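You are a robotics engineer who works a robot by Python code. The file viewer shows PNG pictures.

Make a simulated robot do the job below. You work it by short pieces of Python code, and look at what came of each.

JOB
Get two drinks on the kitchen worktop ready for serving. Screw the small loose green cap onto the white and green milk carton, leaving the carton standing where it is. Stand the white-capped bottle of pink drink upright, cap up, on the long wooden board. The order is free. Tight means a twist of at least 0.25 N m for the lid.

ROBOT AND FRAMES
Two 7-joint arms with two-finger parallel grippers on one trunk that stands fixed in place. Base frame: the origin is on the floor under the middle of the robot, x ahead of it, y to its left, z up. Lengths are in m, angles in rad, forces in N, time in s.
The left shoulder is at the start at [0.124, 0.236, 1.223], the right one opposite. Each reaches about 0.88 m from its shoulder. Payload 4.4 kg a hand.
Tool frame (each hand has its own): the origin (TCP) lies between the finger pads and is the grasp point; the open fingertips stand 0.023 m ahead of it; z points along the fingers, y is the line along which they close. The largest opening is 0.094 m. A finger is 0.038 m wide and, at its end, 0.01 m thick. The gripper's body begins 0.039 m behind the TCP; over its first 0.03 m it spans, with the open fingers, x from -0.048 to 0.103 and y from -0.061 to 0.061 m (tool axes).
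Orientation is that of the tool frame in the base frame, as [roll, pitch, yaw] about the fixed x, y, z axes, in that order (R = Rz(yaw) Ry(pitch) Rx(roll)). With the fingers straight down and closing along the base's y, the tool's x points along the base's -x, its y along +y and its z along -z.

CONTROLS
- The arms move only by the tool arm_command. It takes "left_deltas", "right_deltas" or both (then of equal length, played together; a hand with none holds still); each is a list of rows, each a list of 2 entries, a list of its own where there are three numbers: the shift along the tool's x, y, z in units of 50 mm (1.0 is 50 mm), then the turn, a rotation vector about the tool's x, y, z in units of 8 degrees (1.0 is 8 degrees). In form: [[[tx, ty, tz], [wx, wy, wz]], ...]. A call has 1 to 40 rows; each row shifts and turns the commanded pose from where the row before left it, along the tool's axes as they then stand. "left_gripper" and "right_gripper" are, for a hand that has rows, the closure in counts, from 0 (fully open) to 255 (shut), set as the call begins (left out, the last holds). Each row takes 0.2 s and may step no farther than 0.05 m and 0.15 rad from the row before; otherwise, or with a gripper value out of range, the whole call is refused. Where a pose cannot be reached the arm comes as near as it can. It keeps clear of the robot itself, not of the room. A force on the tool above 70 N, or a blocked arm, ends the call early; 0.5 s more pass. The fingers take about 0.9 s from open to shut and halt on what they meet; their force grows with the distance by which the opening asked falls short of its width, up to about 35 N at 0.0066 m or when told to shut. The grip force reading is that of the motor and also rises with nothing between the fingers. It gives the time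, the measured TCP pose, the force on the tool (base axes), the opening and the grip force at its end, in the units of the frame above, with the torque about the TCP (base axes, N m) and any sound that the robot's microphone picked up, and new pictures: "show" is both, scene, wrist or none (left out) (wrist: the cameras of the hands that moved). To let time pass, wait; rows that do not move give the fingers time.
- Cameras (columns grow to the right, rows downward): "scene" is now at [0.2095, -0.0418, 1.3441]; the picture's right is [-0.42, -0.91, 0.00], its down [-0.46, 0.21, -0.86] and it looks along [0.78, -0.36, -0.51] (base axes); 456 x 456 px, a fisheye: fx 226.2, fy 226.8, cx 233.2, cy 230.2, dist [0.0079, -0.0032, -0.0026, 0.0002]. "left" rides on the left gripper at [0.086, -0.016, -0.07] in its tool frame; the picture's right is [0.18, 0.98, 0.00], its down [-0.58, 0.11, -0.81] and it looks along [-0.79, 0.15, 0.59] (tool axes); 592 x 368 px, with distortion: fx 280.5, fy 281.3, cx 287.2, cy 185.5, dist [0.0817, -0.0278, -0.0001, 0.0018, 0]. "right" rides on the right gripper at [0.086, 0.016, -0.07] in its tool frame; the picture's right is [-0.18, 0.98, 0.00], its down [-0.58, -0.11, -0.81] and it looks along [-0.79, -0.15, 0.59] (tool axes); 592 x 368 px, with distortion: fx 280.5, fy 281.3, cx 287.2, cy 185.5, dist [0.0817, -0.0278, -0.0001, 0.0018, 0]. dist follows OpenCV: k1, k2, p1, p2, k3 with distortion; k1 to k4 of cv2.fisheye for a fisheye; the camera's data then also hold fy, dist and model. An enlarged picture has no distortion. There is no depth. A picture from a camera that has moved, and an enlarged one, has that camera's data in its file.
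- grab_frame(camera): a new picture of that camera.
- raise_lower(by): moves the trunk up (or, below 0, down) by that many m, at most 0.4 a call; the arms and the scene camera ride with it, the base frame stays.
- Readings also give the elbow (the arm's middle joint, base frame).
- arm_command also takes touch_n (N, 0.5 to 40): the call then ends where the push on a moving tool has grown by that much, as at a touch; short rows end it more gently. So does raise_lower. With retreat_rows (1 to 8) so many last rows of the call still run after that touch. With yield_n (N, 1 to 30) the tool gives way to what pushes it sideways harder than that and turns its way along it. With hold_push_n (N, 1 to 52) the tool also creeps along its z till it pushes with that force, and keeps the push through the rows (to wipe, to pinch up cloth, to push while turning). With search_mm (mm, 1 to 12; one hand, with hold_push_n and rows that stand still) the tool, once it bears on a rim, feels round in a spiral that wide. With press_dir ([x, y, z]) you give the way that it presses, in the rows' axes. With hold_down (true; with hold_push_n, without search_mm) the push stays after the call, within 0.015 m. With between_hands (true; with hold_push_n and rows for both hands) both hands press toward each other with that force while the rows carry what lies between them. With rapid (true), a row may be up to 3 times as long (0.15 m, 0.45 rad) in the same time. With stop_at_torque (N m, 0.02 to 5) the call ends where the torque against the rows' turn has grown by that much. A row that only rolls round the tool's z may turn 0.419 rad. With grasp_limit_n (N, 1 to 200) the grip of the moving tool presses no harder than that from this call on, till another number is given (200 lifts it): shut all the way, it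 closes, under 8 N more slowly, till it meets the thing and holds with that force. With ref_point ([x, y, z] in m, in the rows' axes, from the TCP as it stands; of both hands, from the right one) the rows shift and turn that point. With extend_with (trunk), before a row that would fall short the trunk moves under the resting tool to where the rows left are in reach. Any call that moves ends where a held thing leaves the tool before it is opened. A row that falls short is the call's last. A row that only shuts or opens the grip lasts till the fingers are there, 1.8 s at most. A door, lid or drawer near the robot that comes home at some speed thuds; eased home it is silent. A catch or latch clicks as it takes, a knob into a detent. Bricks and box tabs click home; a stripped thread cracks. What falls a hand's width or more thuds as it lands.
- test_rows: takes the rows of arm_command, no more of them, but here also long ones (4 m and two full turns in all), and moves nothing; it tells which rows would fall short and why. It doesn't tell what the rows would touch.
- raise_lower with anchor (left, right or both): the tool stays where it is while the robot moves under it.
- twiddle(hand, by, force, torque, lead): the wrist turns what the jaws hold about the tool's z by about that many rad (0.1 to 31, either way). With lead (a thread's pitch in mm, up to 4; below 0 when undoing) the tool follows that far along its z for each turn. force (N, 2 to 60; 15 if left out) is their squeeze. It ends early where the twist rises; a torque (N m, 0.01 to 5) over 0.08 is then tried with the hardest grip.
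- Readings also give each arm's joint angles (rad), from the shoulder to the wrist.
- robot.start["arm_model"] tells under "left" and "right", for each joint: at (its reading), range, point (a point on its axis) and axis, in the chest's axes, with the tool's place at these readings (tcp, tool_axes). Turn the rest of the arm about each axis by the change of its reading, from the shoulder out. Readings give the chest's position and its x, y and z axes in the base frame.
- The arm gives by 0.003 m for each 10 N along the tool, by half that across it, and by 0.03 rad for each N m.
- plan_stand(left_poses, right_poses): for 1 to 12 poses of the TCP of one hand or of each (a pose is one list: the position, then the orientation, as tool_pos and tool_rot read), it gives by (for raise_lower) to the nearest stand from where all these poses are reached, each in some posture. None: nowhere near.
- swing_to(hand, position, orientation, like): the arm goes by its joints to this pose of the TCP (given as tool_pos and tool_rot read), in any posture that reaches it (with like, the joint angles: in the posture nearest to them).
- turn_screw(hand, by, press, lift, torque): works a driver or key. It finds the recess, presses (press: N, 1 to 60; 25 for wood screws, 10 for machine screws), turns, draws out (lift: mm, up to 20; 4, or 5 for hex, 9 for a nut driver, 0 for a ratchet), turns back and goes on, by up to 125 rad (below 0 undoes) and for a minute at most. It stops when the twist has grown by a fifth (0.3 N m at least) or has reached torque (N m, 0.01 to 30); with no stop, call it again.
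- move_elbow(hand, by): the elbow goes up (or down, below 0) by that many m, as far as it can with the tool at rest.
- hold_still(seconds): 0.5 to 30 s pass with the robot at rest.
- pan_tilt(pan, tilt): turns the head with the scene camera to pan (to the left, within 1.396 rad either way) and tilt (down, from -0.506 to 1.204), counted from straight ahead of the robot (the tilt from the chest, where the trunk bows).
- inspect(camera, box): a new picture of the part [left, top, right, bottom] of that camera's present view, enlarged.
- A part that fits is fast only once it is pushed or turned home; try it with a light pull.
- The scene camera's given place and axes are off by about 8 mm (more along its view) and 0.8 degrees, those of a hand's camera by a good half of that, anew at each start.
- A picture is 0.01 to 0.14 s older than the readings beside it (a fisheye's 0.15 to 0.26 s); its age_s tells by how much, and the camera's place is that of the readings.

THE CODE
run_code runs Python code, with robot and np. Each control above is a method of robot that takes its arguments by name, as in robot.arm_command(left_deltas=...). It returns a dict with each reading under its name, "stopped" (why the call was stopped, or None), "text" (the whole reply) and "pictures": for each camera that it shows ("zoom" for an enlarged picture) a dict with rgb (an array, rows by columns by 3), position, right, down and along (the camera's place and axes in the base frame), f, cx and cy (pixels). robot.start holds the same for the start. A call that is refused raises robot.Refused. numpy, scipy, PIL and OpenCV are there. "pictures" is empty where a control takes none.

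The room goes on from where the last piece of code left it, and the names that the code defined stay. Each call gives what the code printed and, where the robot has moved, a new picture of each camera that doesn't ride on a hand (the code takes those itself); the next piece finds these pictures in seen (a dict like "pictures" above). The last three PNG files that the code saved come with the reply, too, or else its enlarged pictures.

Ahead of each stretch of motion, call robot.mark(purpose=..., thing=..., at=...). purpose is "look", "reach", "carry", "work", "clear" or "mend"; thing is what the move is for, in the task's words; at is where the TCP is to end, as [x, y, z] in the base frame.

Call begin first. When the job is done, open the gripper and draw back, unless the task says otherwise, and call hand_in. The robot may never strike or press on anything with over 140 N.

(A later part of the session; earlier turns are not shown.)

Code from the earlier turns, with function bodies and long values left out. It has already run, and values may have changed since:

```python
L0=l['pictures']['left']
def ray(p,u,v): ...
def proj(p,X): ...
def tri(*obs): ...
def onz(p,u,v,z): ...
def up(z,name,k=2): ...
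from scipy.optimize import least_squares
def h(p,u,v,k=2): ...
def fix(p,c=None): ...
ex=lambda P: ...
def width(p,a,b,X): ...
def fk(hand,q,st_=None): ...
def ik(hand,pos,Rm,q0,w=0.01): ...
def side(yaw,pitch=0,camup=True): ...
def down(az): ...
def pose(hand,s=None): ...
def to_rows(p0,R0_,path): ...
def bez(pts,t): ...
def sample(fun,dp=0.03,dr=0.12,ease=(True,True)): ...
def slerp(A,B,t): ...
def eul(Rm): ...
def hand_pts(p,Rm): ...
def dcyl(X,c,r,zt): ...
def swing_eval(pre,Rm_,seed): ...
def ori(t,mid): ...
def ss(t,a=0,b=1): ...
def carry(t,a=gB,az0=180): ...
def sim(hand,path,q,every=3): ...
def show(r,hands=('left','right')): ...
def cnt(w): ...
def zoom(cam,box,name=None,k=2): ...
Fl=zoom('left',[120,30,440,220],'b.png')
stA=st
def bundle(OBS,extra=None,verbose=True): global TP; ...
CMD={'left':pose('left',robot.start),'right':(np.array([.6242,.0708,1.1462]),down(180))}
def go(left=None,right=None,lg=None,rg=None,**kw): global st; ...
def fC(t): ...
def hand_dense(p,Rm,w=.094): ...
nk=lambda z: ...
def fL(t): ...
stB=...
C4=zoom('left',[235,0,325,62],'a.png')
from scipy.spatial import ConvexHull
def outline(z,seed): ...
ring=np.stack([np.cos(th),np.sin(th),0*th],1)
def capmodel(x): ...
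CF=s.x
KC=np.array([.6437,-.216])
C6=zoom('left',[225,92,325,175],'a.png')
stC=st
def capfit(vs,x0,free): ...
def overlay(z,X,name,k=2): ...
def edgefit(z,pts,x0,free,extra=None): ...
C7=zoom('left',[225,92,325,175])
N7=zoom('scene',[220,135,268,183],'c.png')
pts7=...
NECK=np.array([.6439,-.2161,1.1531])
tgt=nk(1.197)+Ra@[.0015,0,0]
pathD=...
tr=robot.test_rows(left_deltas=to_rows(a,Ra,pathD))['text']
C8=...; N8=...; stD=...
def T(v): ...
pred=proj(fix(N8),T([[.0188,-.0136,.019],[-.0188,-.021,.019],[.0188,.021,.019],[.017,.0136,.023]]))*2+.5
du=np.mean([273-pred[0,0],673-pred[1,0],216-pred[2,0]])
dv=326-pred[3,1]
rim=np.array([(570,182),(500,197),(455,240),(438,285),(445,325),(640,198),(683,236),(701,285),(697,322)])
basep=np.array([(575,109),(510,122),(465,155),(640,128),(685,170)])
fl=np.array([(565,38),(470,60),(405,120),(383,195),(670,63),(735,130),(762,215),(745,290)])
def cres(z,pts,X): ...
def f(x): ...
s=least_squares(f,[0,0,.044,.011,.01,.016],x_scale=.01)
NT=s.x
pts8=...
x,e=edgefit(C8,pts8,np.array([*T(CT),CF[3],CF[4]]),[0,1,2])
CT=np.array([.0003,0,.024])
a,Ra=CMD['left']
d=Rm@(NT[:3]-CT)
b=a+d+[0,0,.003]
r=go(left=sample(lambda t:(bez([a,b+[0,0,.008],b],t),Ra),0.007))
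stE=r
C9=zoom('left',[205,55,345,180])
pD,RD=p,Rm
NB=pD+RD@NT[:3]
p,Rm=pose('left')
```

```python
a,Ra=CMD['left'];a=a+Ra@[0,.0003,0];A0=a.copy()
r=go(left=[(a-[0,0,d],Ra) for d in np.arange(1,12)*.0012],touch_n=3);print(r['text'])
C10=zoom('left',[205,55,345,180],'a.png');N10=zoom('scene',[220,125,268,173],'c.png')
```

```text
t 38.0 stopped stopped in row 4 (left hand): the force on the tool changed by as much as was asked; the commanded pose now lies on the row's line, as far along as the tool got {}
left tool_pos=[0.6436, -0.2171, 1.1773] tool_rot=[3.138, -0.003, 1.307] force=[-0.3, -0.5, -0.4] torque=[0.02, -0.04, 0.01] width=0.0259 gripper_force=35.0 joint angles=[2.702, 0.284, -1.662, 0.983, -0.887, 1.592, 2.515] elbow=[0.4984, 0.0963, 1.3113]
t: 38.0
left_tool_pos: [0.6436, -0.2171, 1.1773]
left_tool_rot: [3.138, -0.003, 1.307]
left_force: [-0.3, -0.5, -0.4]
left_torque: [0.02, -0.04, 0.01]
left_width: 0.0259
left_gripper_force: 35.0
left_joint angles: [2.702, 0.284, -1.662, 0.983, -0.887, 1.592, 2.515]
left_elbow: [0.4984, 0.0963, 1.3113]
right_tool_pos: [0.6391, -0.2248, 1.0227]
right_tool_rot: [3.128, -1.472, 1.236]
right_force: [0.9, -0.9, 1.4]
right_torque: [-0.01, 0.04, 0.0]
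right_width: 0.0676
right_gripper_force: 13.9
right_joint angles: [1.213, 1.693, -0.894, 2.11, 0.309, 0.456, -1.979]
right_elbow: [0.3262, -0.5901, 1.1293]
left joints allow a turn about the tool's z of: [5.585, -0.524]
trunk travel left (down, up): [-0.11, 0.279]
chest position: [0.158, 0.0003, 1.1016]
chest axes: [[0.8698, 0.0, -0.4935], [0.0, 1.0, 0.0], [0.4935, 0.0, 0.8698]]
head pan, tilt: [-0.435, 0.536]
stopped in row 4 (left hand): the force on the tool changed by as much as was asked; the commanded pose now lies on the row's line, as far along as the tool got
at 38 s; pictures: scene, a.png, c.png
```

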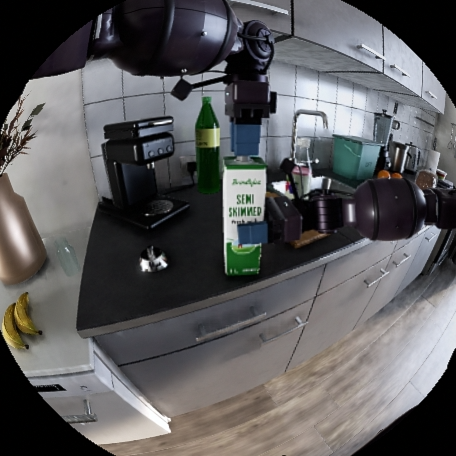

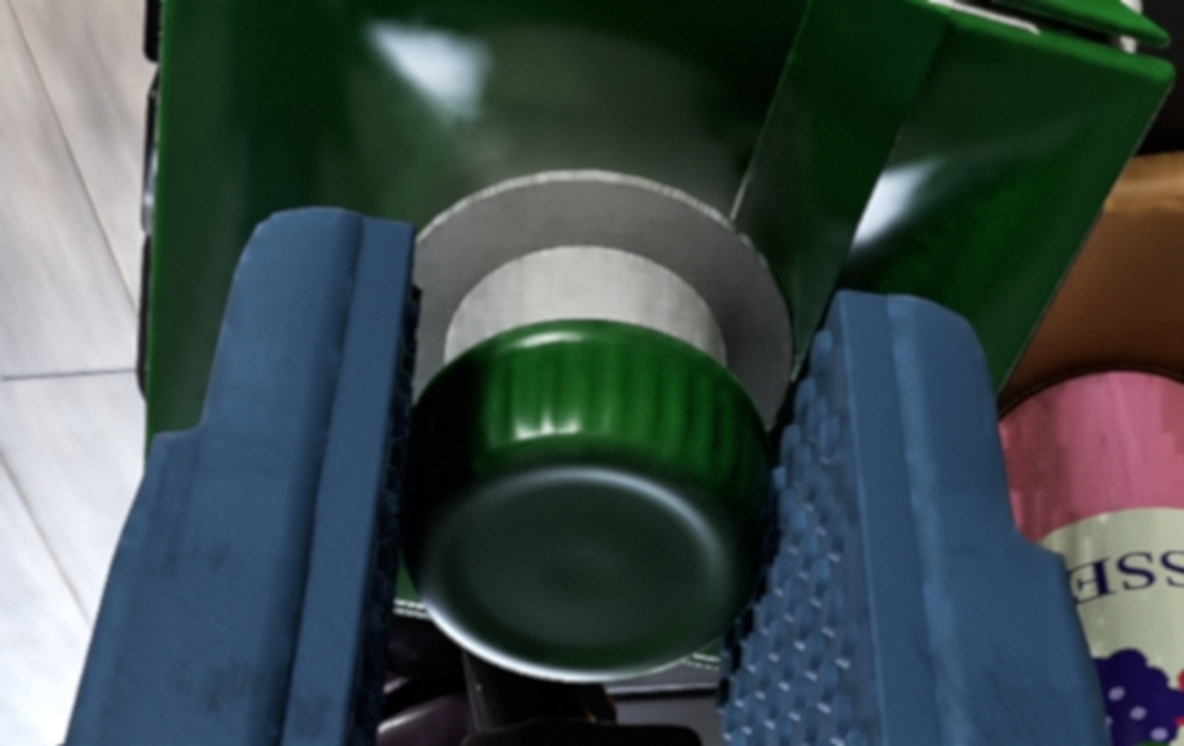

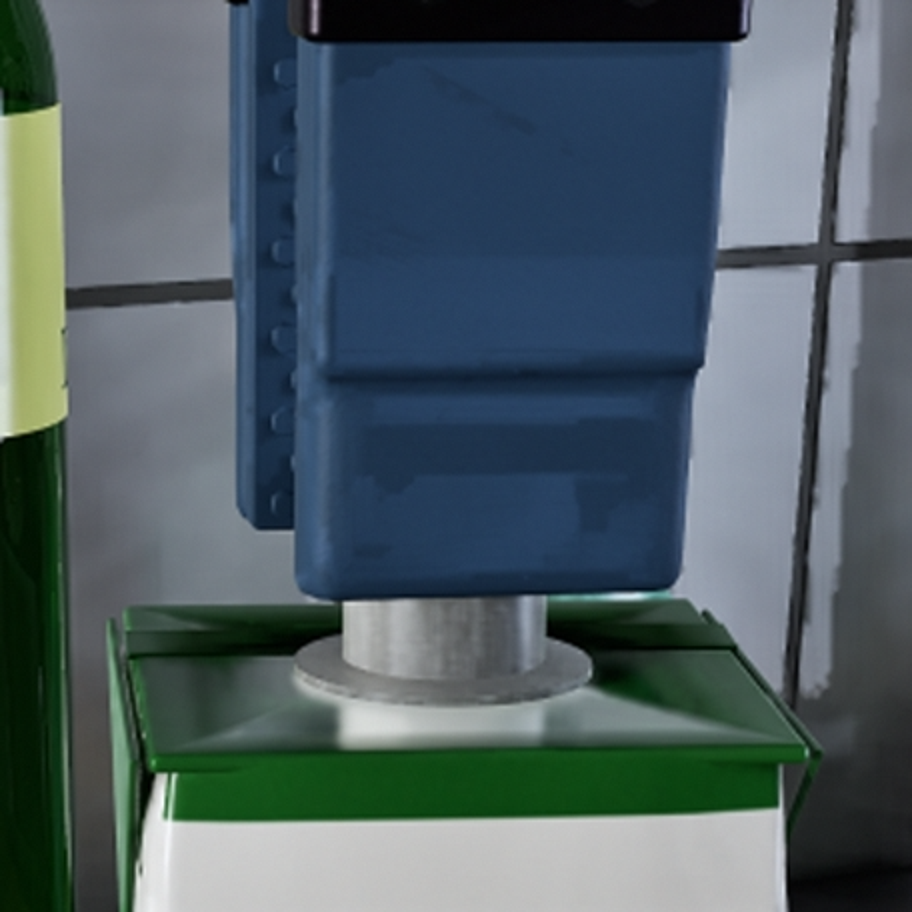

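```python
st=robot.hold_still(seconds=0.5);show(st)
C11=zoom('left',[225,75,325,175],'a.png');N11=zoom('scene',[220,125,268,173],'c.png')
p,Rm=pose('left')
tips=np.vstack([np.linspace([.0181,sy*.0136,.0228],[-.0181,sy*.0136,.0228],21) for sy in(1,-1)])
overlay(C11,np.vstack([T(tips),T([0,0,.024]+ring*.0134),T([0,0,.027+NT[4]]+ring*NT[3]),T([0,0,.027+NT[4]+.0008]+ring*NT[5])]),'a.png')
pred=proj(fix(N11),T([[.0188,-.0136,.019],[-.0188,-.021,.019],[.0188,.021,.019],[.017,.0136,.023],[0,0,.027+NT[4]]]))*2+.5;print(pred)
```

```text
t 38.5 stopped None {}
left tool_pos=[0.6436, -0.2171, 1.1773] tool_rot=[3.141, -0.004, 1.308] force=[0.6, -0.4, 0.0] torque=[0.02, -0.02, 0.01] width=0.0259 gripper_force=35.0 joint angles=[2.704, 0.284, -1.662, 0.983, -0.887, 1.59, 2.515] elbow=[0.496, 0.0976, 1.313]
right tool_pos=[0.6391, -0.2248, 1.0227] tool_rot=[3.136, -1.472, 1.227] force=[1.4, 0.1, 0.9] torque=[0.03, 0.05, 0.02] width=0.0676 gripper_force=14.3 joint angles=[1.213, 1.693, -0.894, 2.108, 0.309, 0.456, -1.979] elbow=[0.3262, -0.5901, 1.1293]
[[304.6457 535.4481]
 [686.6201 540.8798]
 [248.9206 469.6394]
 [276.3184 521.313 ]
 [452.6645 676.1765]]
at 38 s; pictures: scene, c.png, a.png
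```

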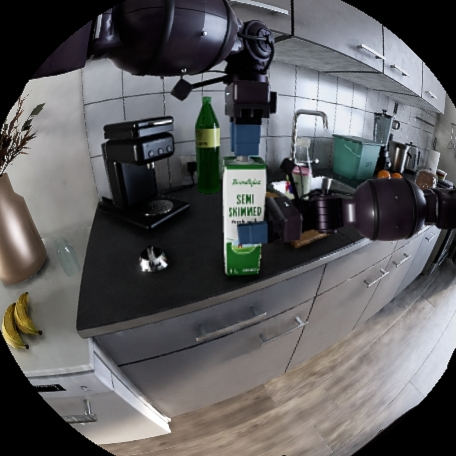

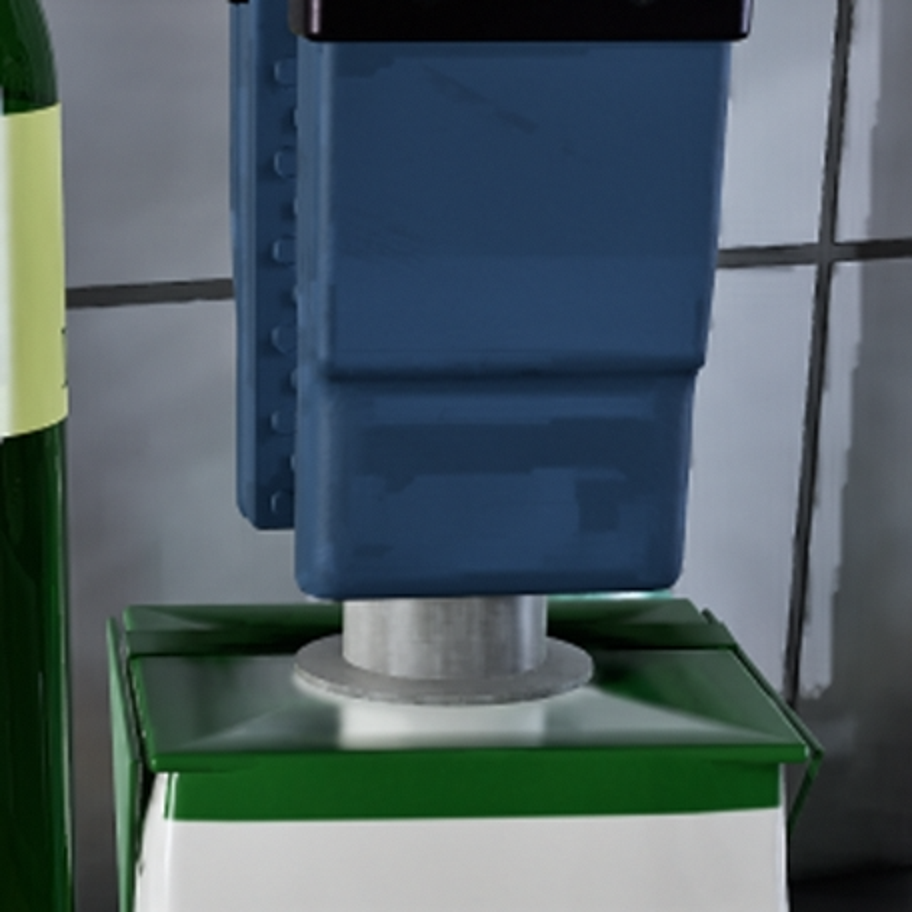

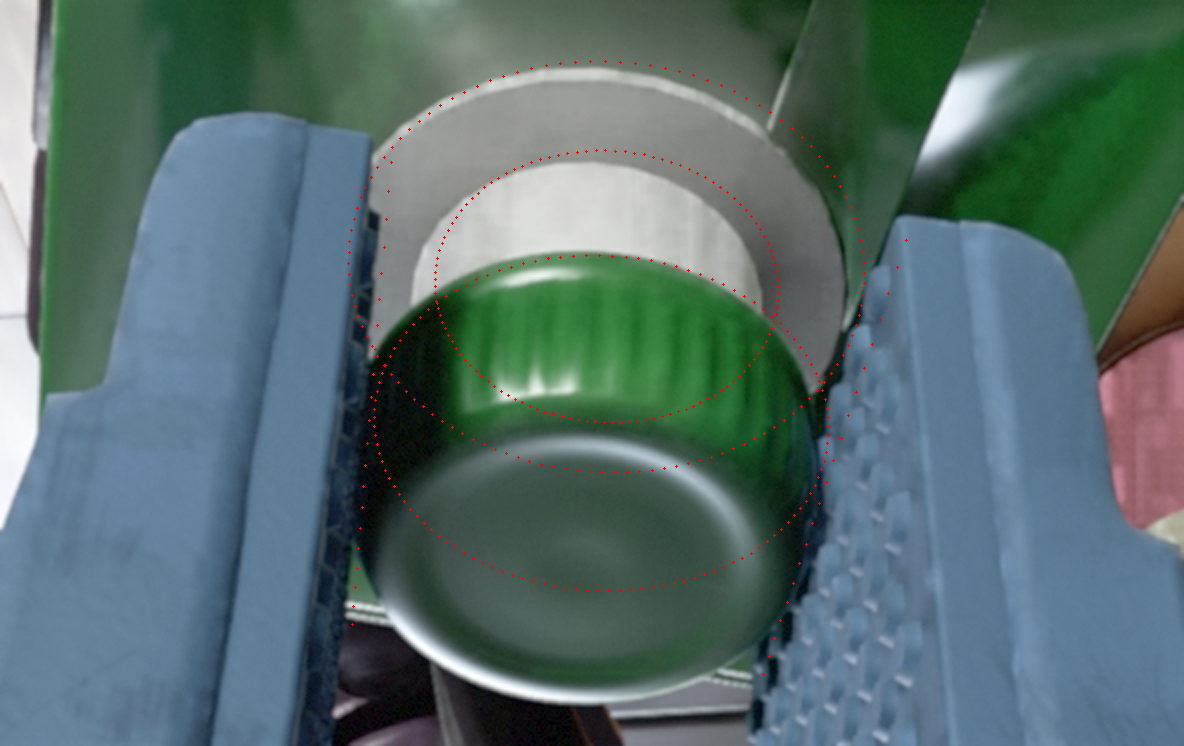

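```python
def toolcam(z):
    q=dict(z);q['position']=np.array([.086,-.016,-.07]);M=pose('left',robot.start)[1].T
    for k in('right','down','along'): q[k]=M@L0[k]
    return q
print([(pose('left',s)[1].T@(z['position']-pose('left',s)[0])).round(4) for s,z in((robot.start,L0),(stA,Fl),(stB,C4),(stC,C6),(stD,C8),(stE,C9),(st,C11))])
Z=toolcam(C11);Z['position']=pose('left',robot.start)[1].T@(L0['position']-pose('left',robot.start)[0])
tp=proj(fix(Z),[[.0181,-.0136,.0228],[.0181,.0136,.0228]])*2+.5;off=(np.array([[369,135],[901,216]])-tp).mean(0);print(tp,off)
capb=np.array([(585,251),(510,260),(440,291),(385,338),(660,261),(730,290),(785,340)])-off
nb=np.array([(590,161),(520,171),(460,203),(420,260),(660,177),(720,218),(755,270)])-off
flg=np.array([(580,68),(480,87),(400,130),(700,91),(780,145),(830,215),(845,290)])-off
for zb in(.0338,.0345):
    s1=least_squares(lambda x:np.concatenate([cres(Z,nb,[x[0],x[1],zb]+ring*x[2]),cres(Z,flg,[x[0],x[1],zb+.0008]+ring*x[3])]),[0.0001,0.0001,.0108,.0162],x_scale=.01);print('neck',zb,s1.x,np.abs(s1.fun).max())
for rc in(.0132,.0136):
    s2=least_squares(lambda x:cres(Z,capb,[x[0],x[1],.024]+ring*rc),[0.0001,0.0001],x_scale=.01);print('cap',rc,s2.x,np.abs(s2.fun).max())
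```

```text
[array([ 0.0849, -0.0158, -0.0697]), array([ 0.0849, -0.0158, -0.0697]), array([ 0.088 , -0.0156, -0.0722]), array([ 0.0863, -0.0143, -0.069 ]), array([ 0.0863, -0.0161, -0.0691]), array([ 0.0859, -0.0149, -0.0673]), array([ 0.0864, -0.0165, -0.0697])]
[[375.7728 134.4425]
 [897.1053 215.1365]] [-1.439   0.7105]
neck 0.0338 [ 0.0001 -0.0004  0.0104  0.0158] 1.4763198234101225
neck 0.0345 [-0.0005 -0.0003  0.0105  0.0159] 1.48125333695981
cap 0.0132 [-0.0011  0.0002] 1.2256880783078827
cap 0.0136 [-0.0016  0.0003] 1.006528968448066
at 38 s; pictures: none, as the robot has not moved
```

```python
CT=np.array([-.0011,0,.024])
Ra=down(435);a=np.array([A0[0],A0[1],1.1775]);CMD['left']=(a,Ra)
a=a+Ra@[.001,-.0005,0];A0=a.copy()
r=go(left=[(a,Ra)]+[(a-[0,0,d],Ra) for d in np.arange(1,10)*.001],touch_n=4)
C12=zoom('left',[225,75,325,175],'a.png');N12=zoom('scene',[220,125,268,173],'c.png')
```

```text
t 40.8 stopped stopped in row 9 (left hand): the force on the tool changed by as much as was asked; the commanded pose now lies on the row's line, as far along as the tool got {}
left tool_pos=[0.6429, -0.2141, 1.1721] tool_rot=[3.141, -0.002, 1.308] force=[-0.5, -0.1, 1.6] torque=[-0.06, 0.01, -0.01] width=0.0259 gripper_force=34.8 joint angles=[2.698, 0.291, -1.663, 1.0, -0.89, 1.58, 2.52] elbow=[0.4969, 0.1026, 1.3128]
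at 41 s; pictures: scene, a.png, c.png
```

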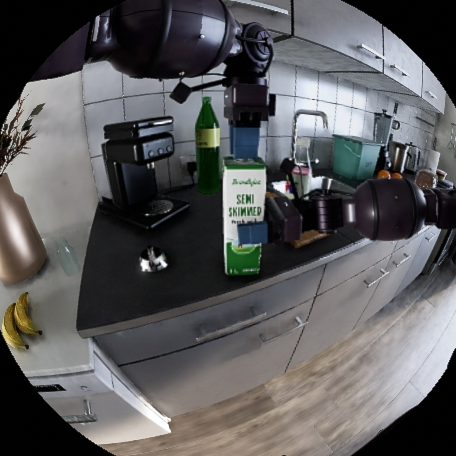

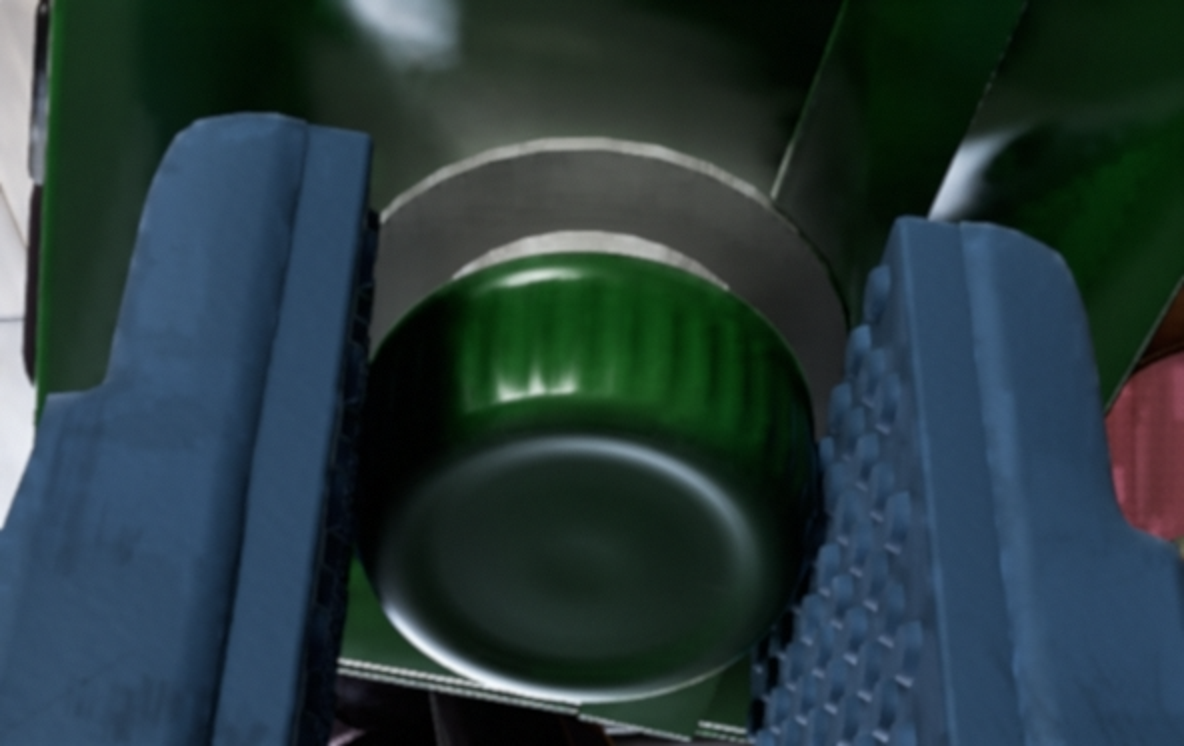

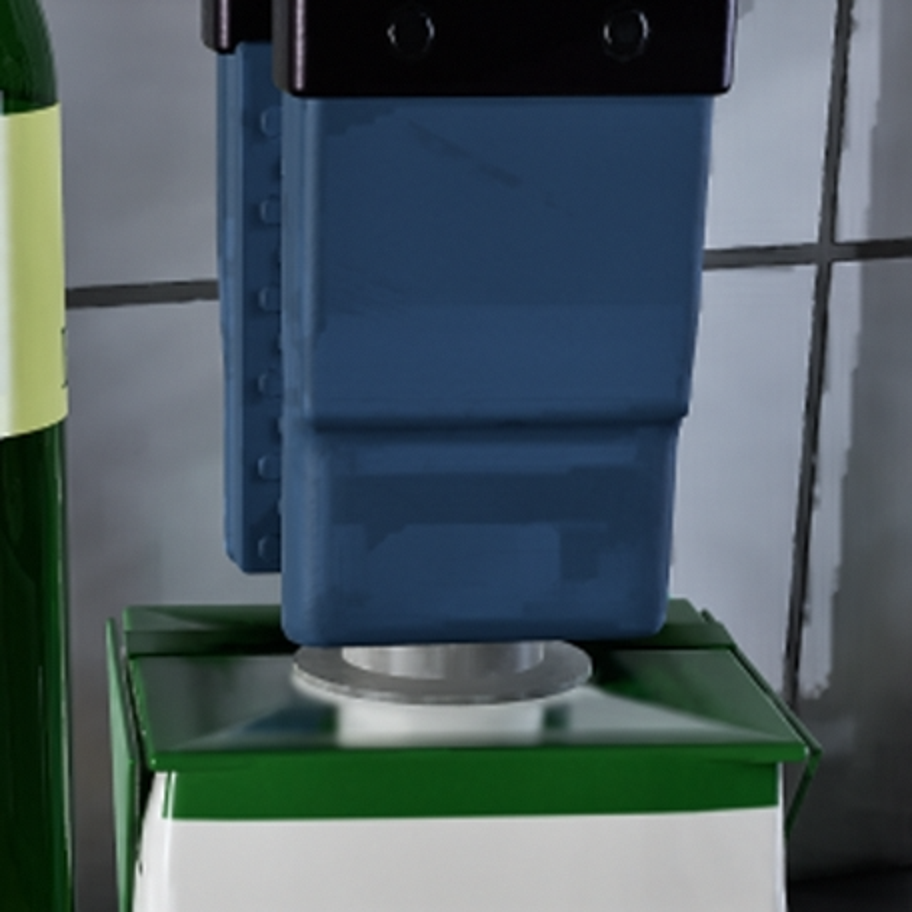

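```python
robot.mark(purpose='work',thing='small green cap on the milk carton',at=[.643,-.2155,1.168])
def turn(steps,**kw):
    global st
    st=robot.arm_command(left_deltas=[[[0,0,0],[0,0,s/np.radians(8)]] for s in steps],ref_point=[-.0011,0,0],**kw)
    CMD['left']=pose('left');show(st);print([l for l in st['text'].split('\n') if 'allow' in l or ':' not in l]);return st
r=turn([.06,.12]+[.149]*10+[.05],hold_push_n=4,stop_at_torque=.2)
C13=zoom('left',[225,75,325,175],'a.png');N13=zoom('scene',[220,125,268,173],'c.png')
```

```text
t 43.8 stopped None {}
left tool_pos=[0.6435, -0.216, 1.1713] tool_rot=[3.139, -0.005, -0.41] force=[0.0, -0.5, 4.4] torque=[0.01, -0.02, 0.01] width=0.0259 gripper_force=35.5 joint angles=[2.58, 0.288, -1.433, 0.998, -1.108, 1.684, 0.876] elbow=[0.5224, 0.1038, 1.2807]
right tool_pos=[0.639, -0.2248, 1.0227] tool_rot=[3.134, -1.472, 1.229] force=[0.4, -0.8, -0.2] torque=[0.03, 0.05, -0.03] width=0.0676 gripper_force=13.8 joint angles=[1.211, 1.691, -0.894, 2.11, 0.311, 0.454, -1.981] elbow=[0.3262, -0.5901, 1.1293]
["left joints allow a turn about the tool's z of: [3.84, -2.269]"]
at 44 s; pictures: scene, a.png, c.png
```

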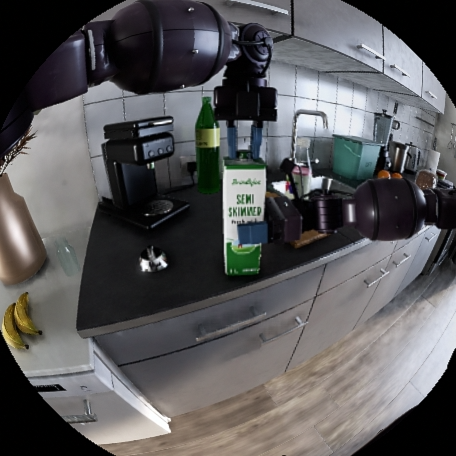

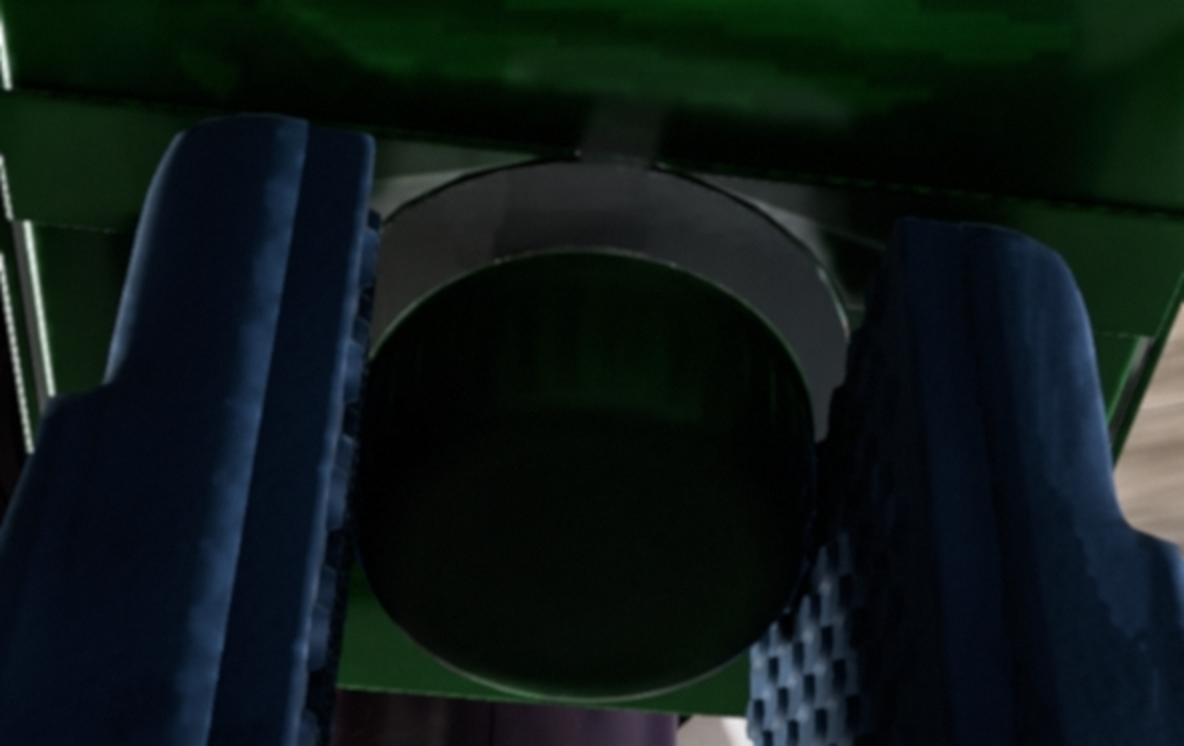

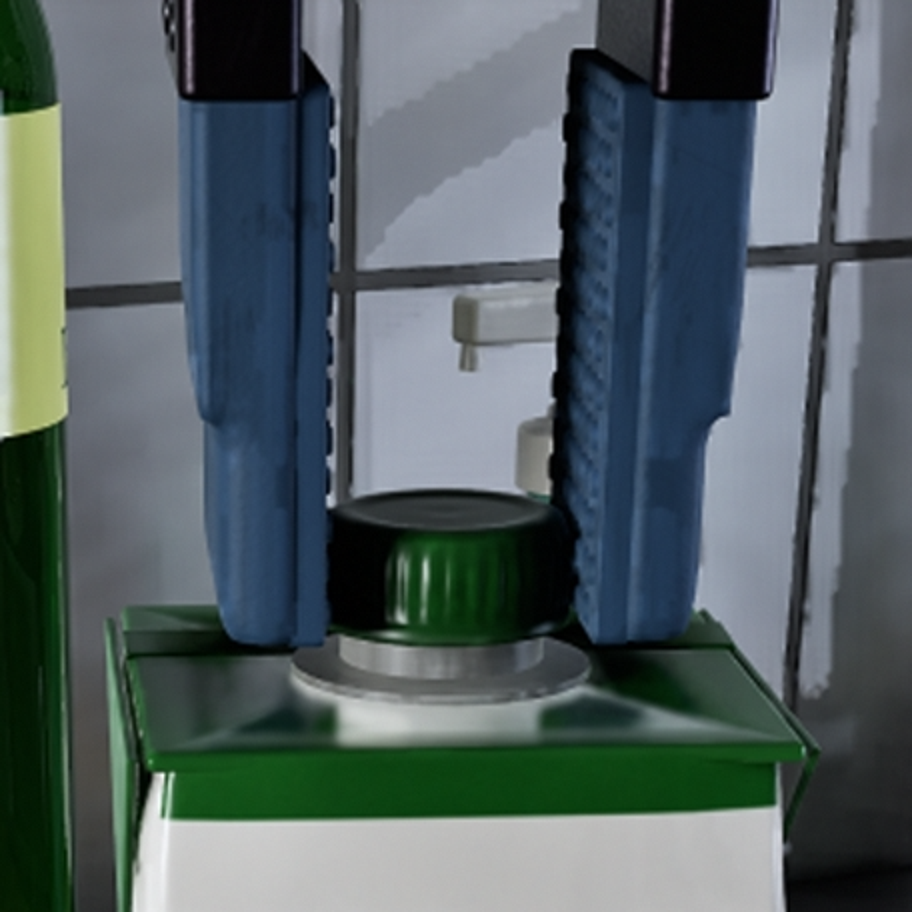

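```python
steps=[.06]+[.14]*14+[.11]*13+[.07,.04]
tr=robot.test_rows(left_deltas=[[[0,0,0],[0,0,s/np.radians(8)]] for s in steps])['text'];print(sum(steps),tr)
if 'every row' in tr:
    r=turn(steps,hold_push_n=4,stop_at_torque=.12)
    C14=zoom('left',[225,75,325,175],'a.png');N14=zoom('scene',[220,125,268,173],'c.png')
```

```text
3.56 every row is in reach
t 48.7 stopped stopped in row 23 (left hand): the torque grew by the amount asked; the commanded pose is now the measured one {}
left tool_pos=[0.6423, -0.2159, 1.1696] tool_rot=[-3.142, -0.003, -3.066] force=[-0.8, 0.5, 1.0] torque=[-0.01, 0.0, -0.17] width=0.0259 gripper_force=35.1 joint angles=[2.463, 0.257, -1.197, 1.004, -1.326, 1.813, -1.728] elbow=[0.5346, 0.1, 1.2398]
right tool_pos=[0.6389, -0.2248, 1.0226] tool_rot=[-3.135, -1.47, 1.224] force=[0.9, -0.5, 0.1] torque=[-0.04, 0.02, 0.26] width=0.0676 gripper_force=14.1 joint angles=[1.216, 1.691, -0.897, 2.107, 0.304, 0.463, -1.972] elbow=[0.3262, -0.5901, 1.1293]
["left joints allow a turn about the tool's z of: [1.222, -4.887]"]
at 49 s; pictures: scene, a.png, c.png
```

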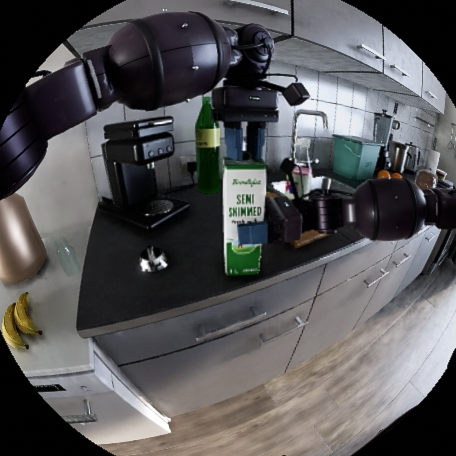

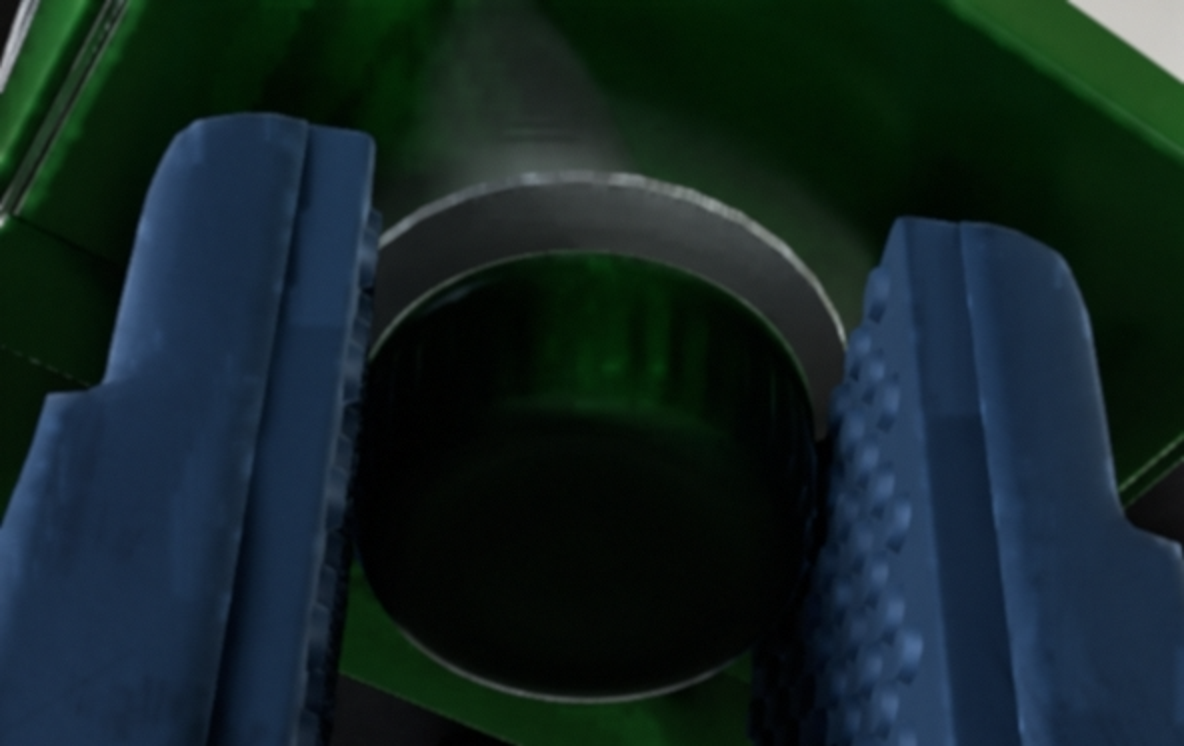

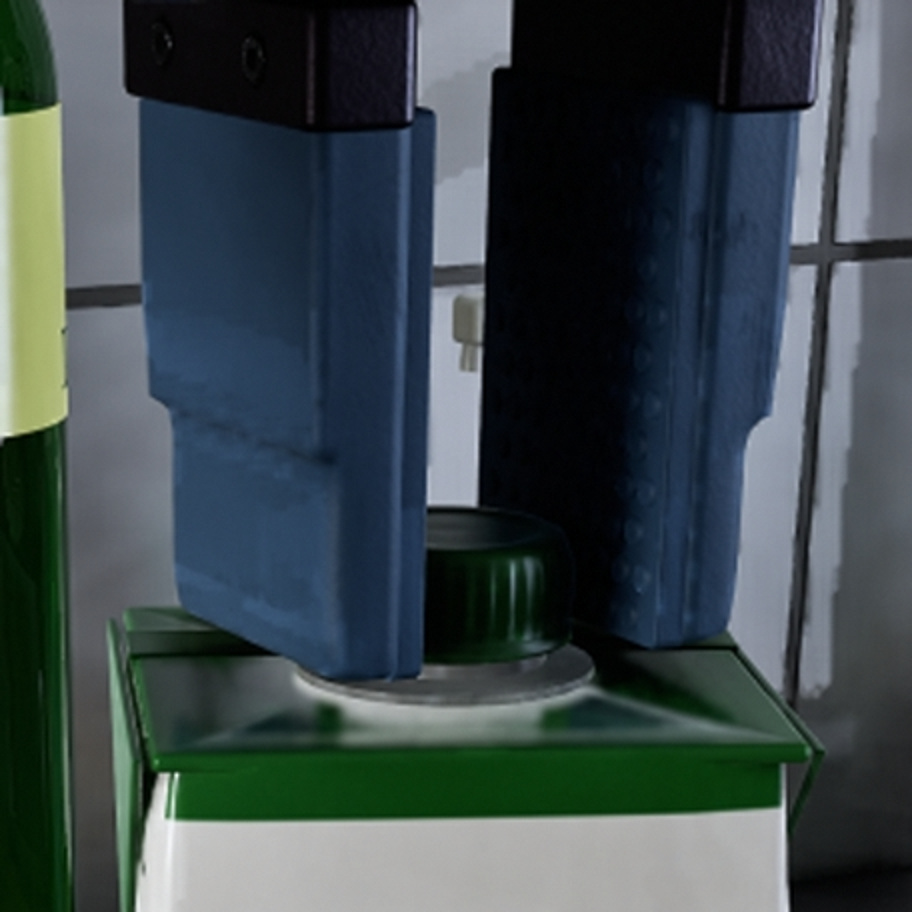

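```python
for i in range(7):
    t0=st['left_torque'][2]
    r=turn([.02,.02,.02] if t0<.15 else [.015,.015],stop_at_torque=float(max(.15,.55-t0)))
    if r['left_torque'][2]>=.36 or r['stopped']: break
C15=zoom('left',[225,75,325,175],'a.png');N15=zoom('scene',[220,125,268,173],'c.png')
```

```text
t 49.8 stopped None {}
left tool_pos=[0.6432, -0.2154, 1.1693] tool_rot=[3.141, -0.003, -3.115] force=[-1.8, -0.2, -0.3] torque=[0.0, 0.05, 0.23] width=0.0259 gripper_force=34.5 joint angles=[2.461, 0.255, -1.196, 1.0, -1.328, 1.815, -1.778] elbow=[0.535, 0.0992, 1.2425]
right tool_pos=[0.639, -0.2246, 1.0227] tool_rot=[-3.111, -1.469, 1.182] force=[-0.1, -0.2, -0.1] torque=[0.05, 0.08, -0.21] width=0.0676 gripper_force=13.9 joint angles=[1.208, 1.695, -0.89, 2.114, 0.318, 0.443, -1.983] elbow=[0.3263, -0.5954, 1.1313]
["left joints allow a turn about the tool's z of: [1.222, -5.061]"]
t 50.8 stopped None {}
left tool_pos=[0.6433, -0.215, 1.1693] tool_rot=[-3.14, -0.002, 3.136] force=[0.1, -1.0, -0.9] torque=[0.06, 0.04, 0.3] width=0.0259 gripper_force=34.5 joint angles=[2.459, 0.257, -1.192, 1.002, -1.33, 1.817, -1.808] elbow=[0.5377, 0.101, 1.2378]
right tool_pos=[0.6391, -0.2245, 1.0227] tool_rot=[-3.114, -1.47, 1.186] force=[-1.3, 0.8, -0.1] torque=[0.04, 0.1, -0.22] width=0.0676 gripper_force=14.1 joint angles=[1.21, 1.693, -0.892, 2.114, 0.314, 0.443, -1.979] elbow=[0.3272, -0.5923, 1.1322]
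["left joints allow a turn about the tool's z of: [1.047, -5.061]"]
t 51.4 stopped None {}
left tool_pos=[0.6432, -0.2152, 1.1693] tool_rot=[-3.14, -0.005, 3.109] force=[-0.3, -1.7, -0.6] torque=[0.01, -0.01, 0.32] width=0.0259 gripper_force=35.3 joint angles=[2.459, 0.255, -1.19, 1.0, -1.332, 1.817, -1.838] elbow=[0.5377, 0.101, 1.2378]
right tool_pos=[0.639, -0.2246, 1.0227] tool_rot=[-3.114, -1.47, 1.186] force=[-2.5, 0.5, 0.1] torque=[-0.09, 0.1, -0.24] width=0.0676 gripper_force=14.1 joint angles=[1.21, 1.693, -0.89, 2.114, 0.316, 0.443, -1.981] elbow=[0.3272, -0.5923, 1.1322]
["left joints allow a turn about the tool's z of: [1.047, -5.236]"]
t 51.9 stopped None {}
left tool_pos=[0.6431, -0.2152, 1.1692] tool_rot=[3.142, -0.002, 3.078] force=[-1.6, -0.1, -0.4] torque=[-0.01, 0.03, 0.31] width=0.0259 gripper_force=34.9 joint angles=[2.457, 0.255, -1.189, 1.0, -1.333, 1.819, -1.868] elbow=[0.5367, 0.1024, 1.2381]
right tool_pos=[0.639, -0.2246, 1.0227] tool_rot=[-3.117, -1.471, 1.189] force=[-0.8, 0.6, -0.1] torque=[0.0, 0.07, -0.25] width=0.0681 gripper_force=14.1 joint angles=[1.208, 1.693, -0.888, 2.114, 0.318, 0.443, -1.983] elbow=[0.3251, -0.5935, 1.1292]
["left joints allow a turn about the tool's z of: [1.047, -5.236]"]
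t 52.5 stopped None {}
left tool_pos=[0.6431, -0.2153, 1.1692] tool_rot=[-3.141, -0.004, 3.046] force=[-0.4, -0.5, 0.9] torque=[0.01, -0.01, 0.34] width=0.0259 gripper_force=35.3 joint angles=[2.457, 0.253, -1.189, 1.0, -1.337, 1.82, -1.899] elbow=[0.5367, 0.1024, 1.2381]
right tool_pos=[0.639, -0.2246, 1.0227] tool_rot=[-3.117, -1.471, 1.187] force=[-1.9, 1.0, 0.3] torque=[0.08, 0.08, -0.29] width=0.0681 gripper_force=14.2 joint angles=[1.206, 1.693, -0.888, 2.114, 0.321, 0.442, -1.986] elbow=[0.327, -0.5925, 1.1297]
["left joints allow a turn about the tool's z of: [1.047, -5.061]"]
t 53.1 stopped None {}
left tool_pos=[0.6432, -0.2154, 1.1692] tool_rot=[-3.141, -0.002, 3.015] force=[-0.1, -0.5, 0.1] torque=[-0.01, 0.05, 0.38] width=0.0259 gripper_force=35.0 joint angles=[2.457, 0.253, -1.187, 1.0, -1.339, 1.822, -1.932] elbow=[0.5365, 0.0999, 1.2396]
right tool_pos=[0.6391, -0.2246, 1.0227] tool_rot=[-3.119, -1.471, 1.187] force=[-1.4, 0.4, 0.9] torque=[0.05, 0.05, -0.35] width=0.0681 gripper_force=13.7 joint angles=[1.204, 1.693, -0.887, 2.115, 0.323, 0.442, -1.988] elbow=[0.327, -0.5925, 1.1297]
["left joints allow a turn about the tool's z of: [1.047, -5.061]"]
at 53 s; pictures: scene, a.png, c.png
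```

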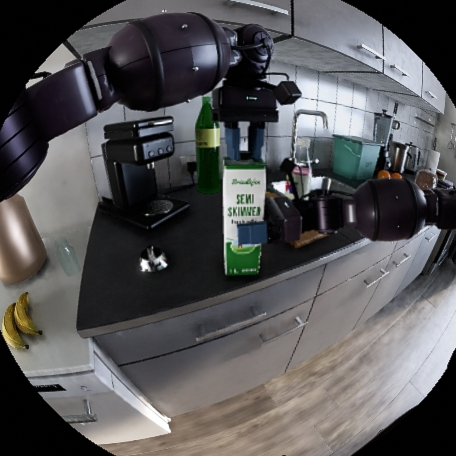

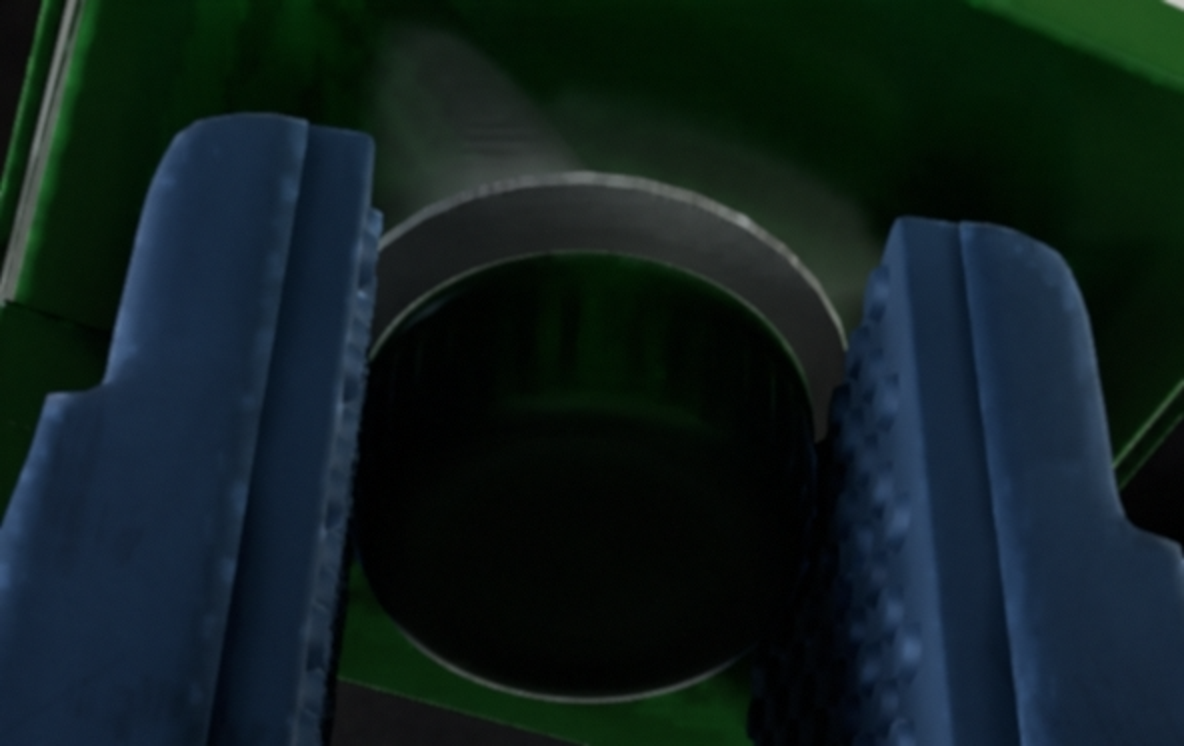

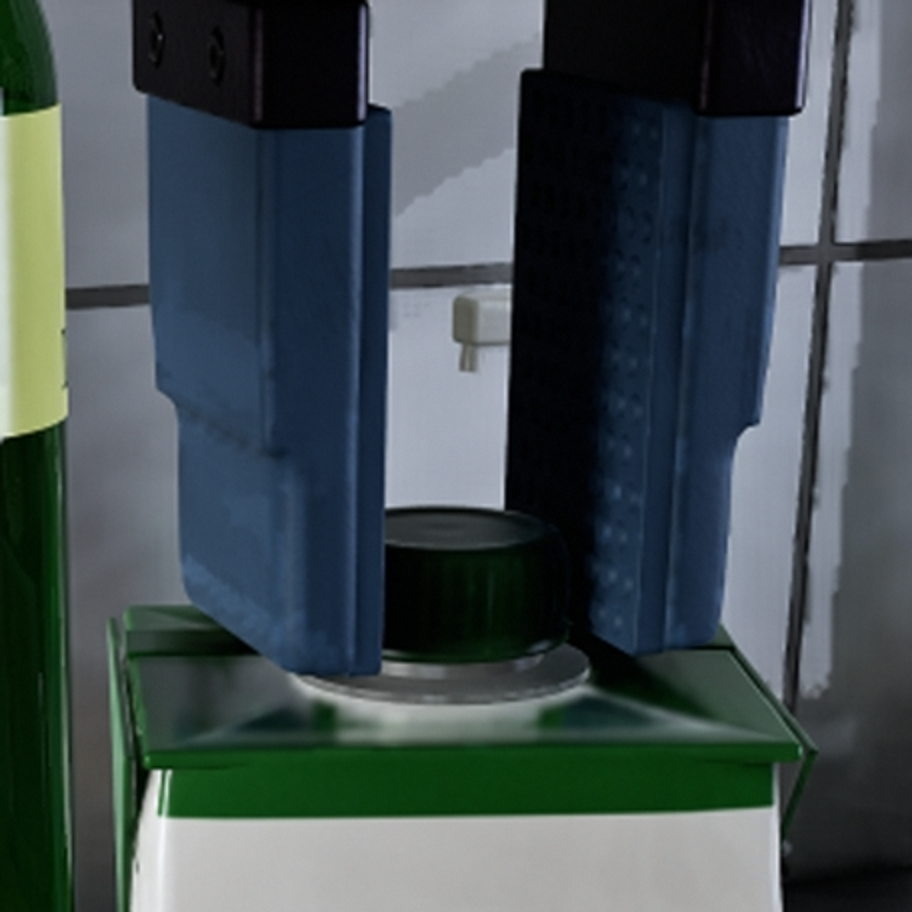

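```python
z0=[[0,0,0],[0,0,0]]
st=robot.arm_command(left_deltas=[[[0,0,-.015],[0,0,0]]]*2+[z0]*4);show(st);CMD['left']=pose('left')
N16=zoom('scene',[220,125,268,173],'c.png')
```

```text
t 54.4 stopped None {}
left tool_pos=[0.6437, -0.2156, 1.1694] tool_rot=[-3.14, -0.002, 3.013] force=[1.1, 0.4, -6.4] torque=[-0.01, 0.01, 0.35] width=0.0259 gripper_force=35.0 joint angles=[2.457, 0.253, -1.185, 0.998, -1.339, 1.822, -1.934] elbow=[0.538, 0.1025, 1.2401]
right tool_pos=[0.6398, -0.225, 1.0229] tool_rot=[-3.135, -1.472, 1.202] force=[0.4, 0.0, -0.3] torque=[0.05, 0.03, -0.35] width=0.0679 gripper_force=13.4 joint angles=[1.206, 1.695, -0.885, 2.115, 0.323, 0.44, -1.988] elbow=[0.3245, -0.5928, 1.1341]
at 54 s; pictures: scene, c.png
```

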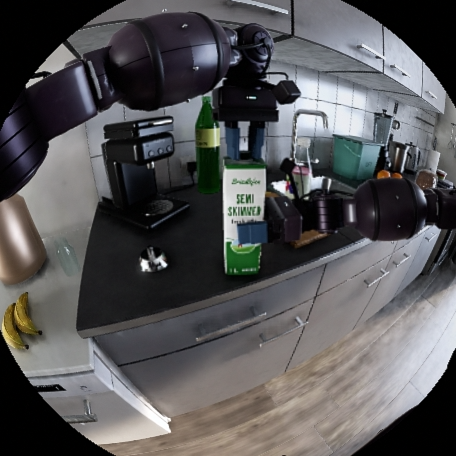

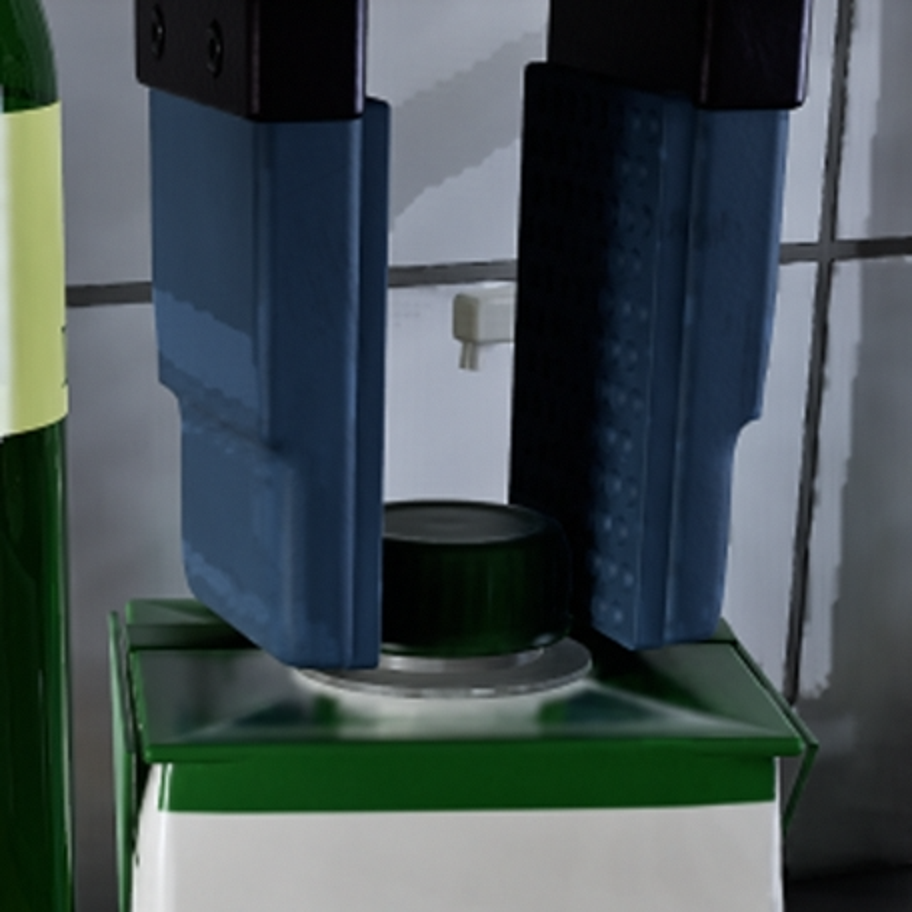

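```python
endL=np.array([.56,-.07,1.24]);endR=np.array([.575,-.34,1.05])
robot.mark(purpose='clear',thing='milk carton with its green cap',at=endL.tolist())
st=robot.arm_command(left_deltas=[[[0,0,.02],[0,0,0]],z0,z0],left_gripper=cnt(.055));show(st,['left'])
st=robot.arm_command(right_deltas=[z0],right_gripper=0);show(st)
CMD['left']=pose('left');CMD['right']=pose('right')
a,Ra=CMD['left'];b,Rb=CMD['right']
pl=sample(lambda t:(bez([a,a+[0,0,.04],a+[-.01,.01,.06],endL],t),slerp(Ra,down(195),ss(t,.4,1))),0.022)
pr=sample(lambda t:(bez([b,b-.07*Rb[:,2],b-.11*Rb[:,2],endR],t),Rb),0.018)
n=max(len(pl),len(pr))
tr=robot.test_rows(left_deltas=to_rows(a,Ra,pl+[pl[-1]]*(n-len(pl))),right_deltas=to_rows(b,Rb,pr+[pr[-1]]*(n-len(pr))))['text'];print(tr)
print([(Rb.T@(p-b)).round(3).tolist() for p,_ in pr])
if 'every row' in tr and st['left_width']>.045 and st['right_width']>.09:
    r=go(left=pl,right=pr,lg=0)
    zoom('scene',[220,125,268,173],'a.png');zoom('scene',[130,90,350,300],'b.png')
```

```text
t 55.3 stopped None {}
left tool_pos=[0.6419, -0.2154, 1.1696] tool_rot=[-3.14, -0.002, 3.013] force=[0.2, 0.0, -0.1] torque=[0.0, 0.01, -0.05] width=0.0551 gripper_force=0.1 joint angles=[2.457, 0.253, -1.185, 0.998, -1.339, 1.822, -1.932] elbow=[0.5357, 0.1018, 1.2371]
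t 56.1 stopped None {}
left tool_pos=[0.6418, -0.2152, 1.1697] tool_rot=[-3.14, -0.002, 3.013] force=[0.0, -0.5, -0.2] torque=[0.0, 0.04, -0.03] width=0.0551 gripper_force=0.1 joint angles=[2.457, 0.253, -1.185, 1.0, -1.339, 1.822, -1.934] elbow=[0.5357, 0.1018, 1.2371]
right tool_pos=[0.6395, -0.2248, 1.0224] tool_rot=[-3.137, -1.471, 1.215] force=[-0.3, -0.2, 1.2] torque=[-0.01, 0.01, -0.04] width=0.0939 gripper_force=0.0 joint angles=[1.211, 1.691, -0.892, 2.108, 0.311, 0.454, -1.979] elbow=[0.3294, -0.5937, 1.1317]
every row is in reach
[[0.0, -0.0, -0.006], [0.0, -0.0, -0.018], [0.0, -0.0, -0.036], [0.0, -0.001, -0.054], [0.001, -0.001, -0.072], [0.002, -0.003, -0.09], [0.005, -0.007, -0.107], [0.009, -0.013, -0.121], [0.012, -0.018, -0.129], [0.014, -0.021, -0.132]]
t 59.0 stopped None {}
left tool_pos=[0.5609, -0.07, 1.2405] tool_rot=[-3.139, 0.001, -2.881] force=[0.2, 0.9, 0.1] torque=[0.01, -0.02, 0.0] width=0.0942 gripper_force=0.0 joint angles=[2.559, 0.717, -1.222, 1.606, -1.035, 1.792, -1.328] elbow=[0.528, 0.2631, 1.3077]
right tool_pos=[0.5763, -0.3414, 1.0504] tool_rot=[-3.141, -1.471, 1.22] force=[-0.3, -1.0, 0.4] torque=[-0.02, 0.03, -0.01] width=0.0939 gripper_force=0.1 joint angles=[1.016, 2.1, -0.935, 2.112, 0.611, 0.888, -2.236] elbow=[0.2386, -0.5838, 1.2443]
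at 59 s; pictures: scene, a.png, b.png
```

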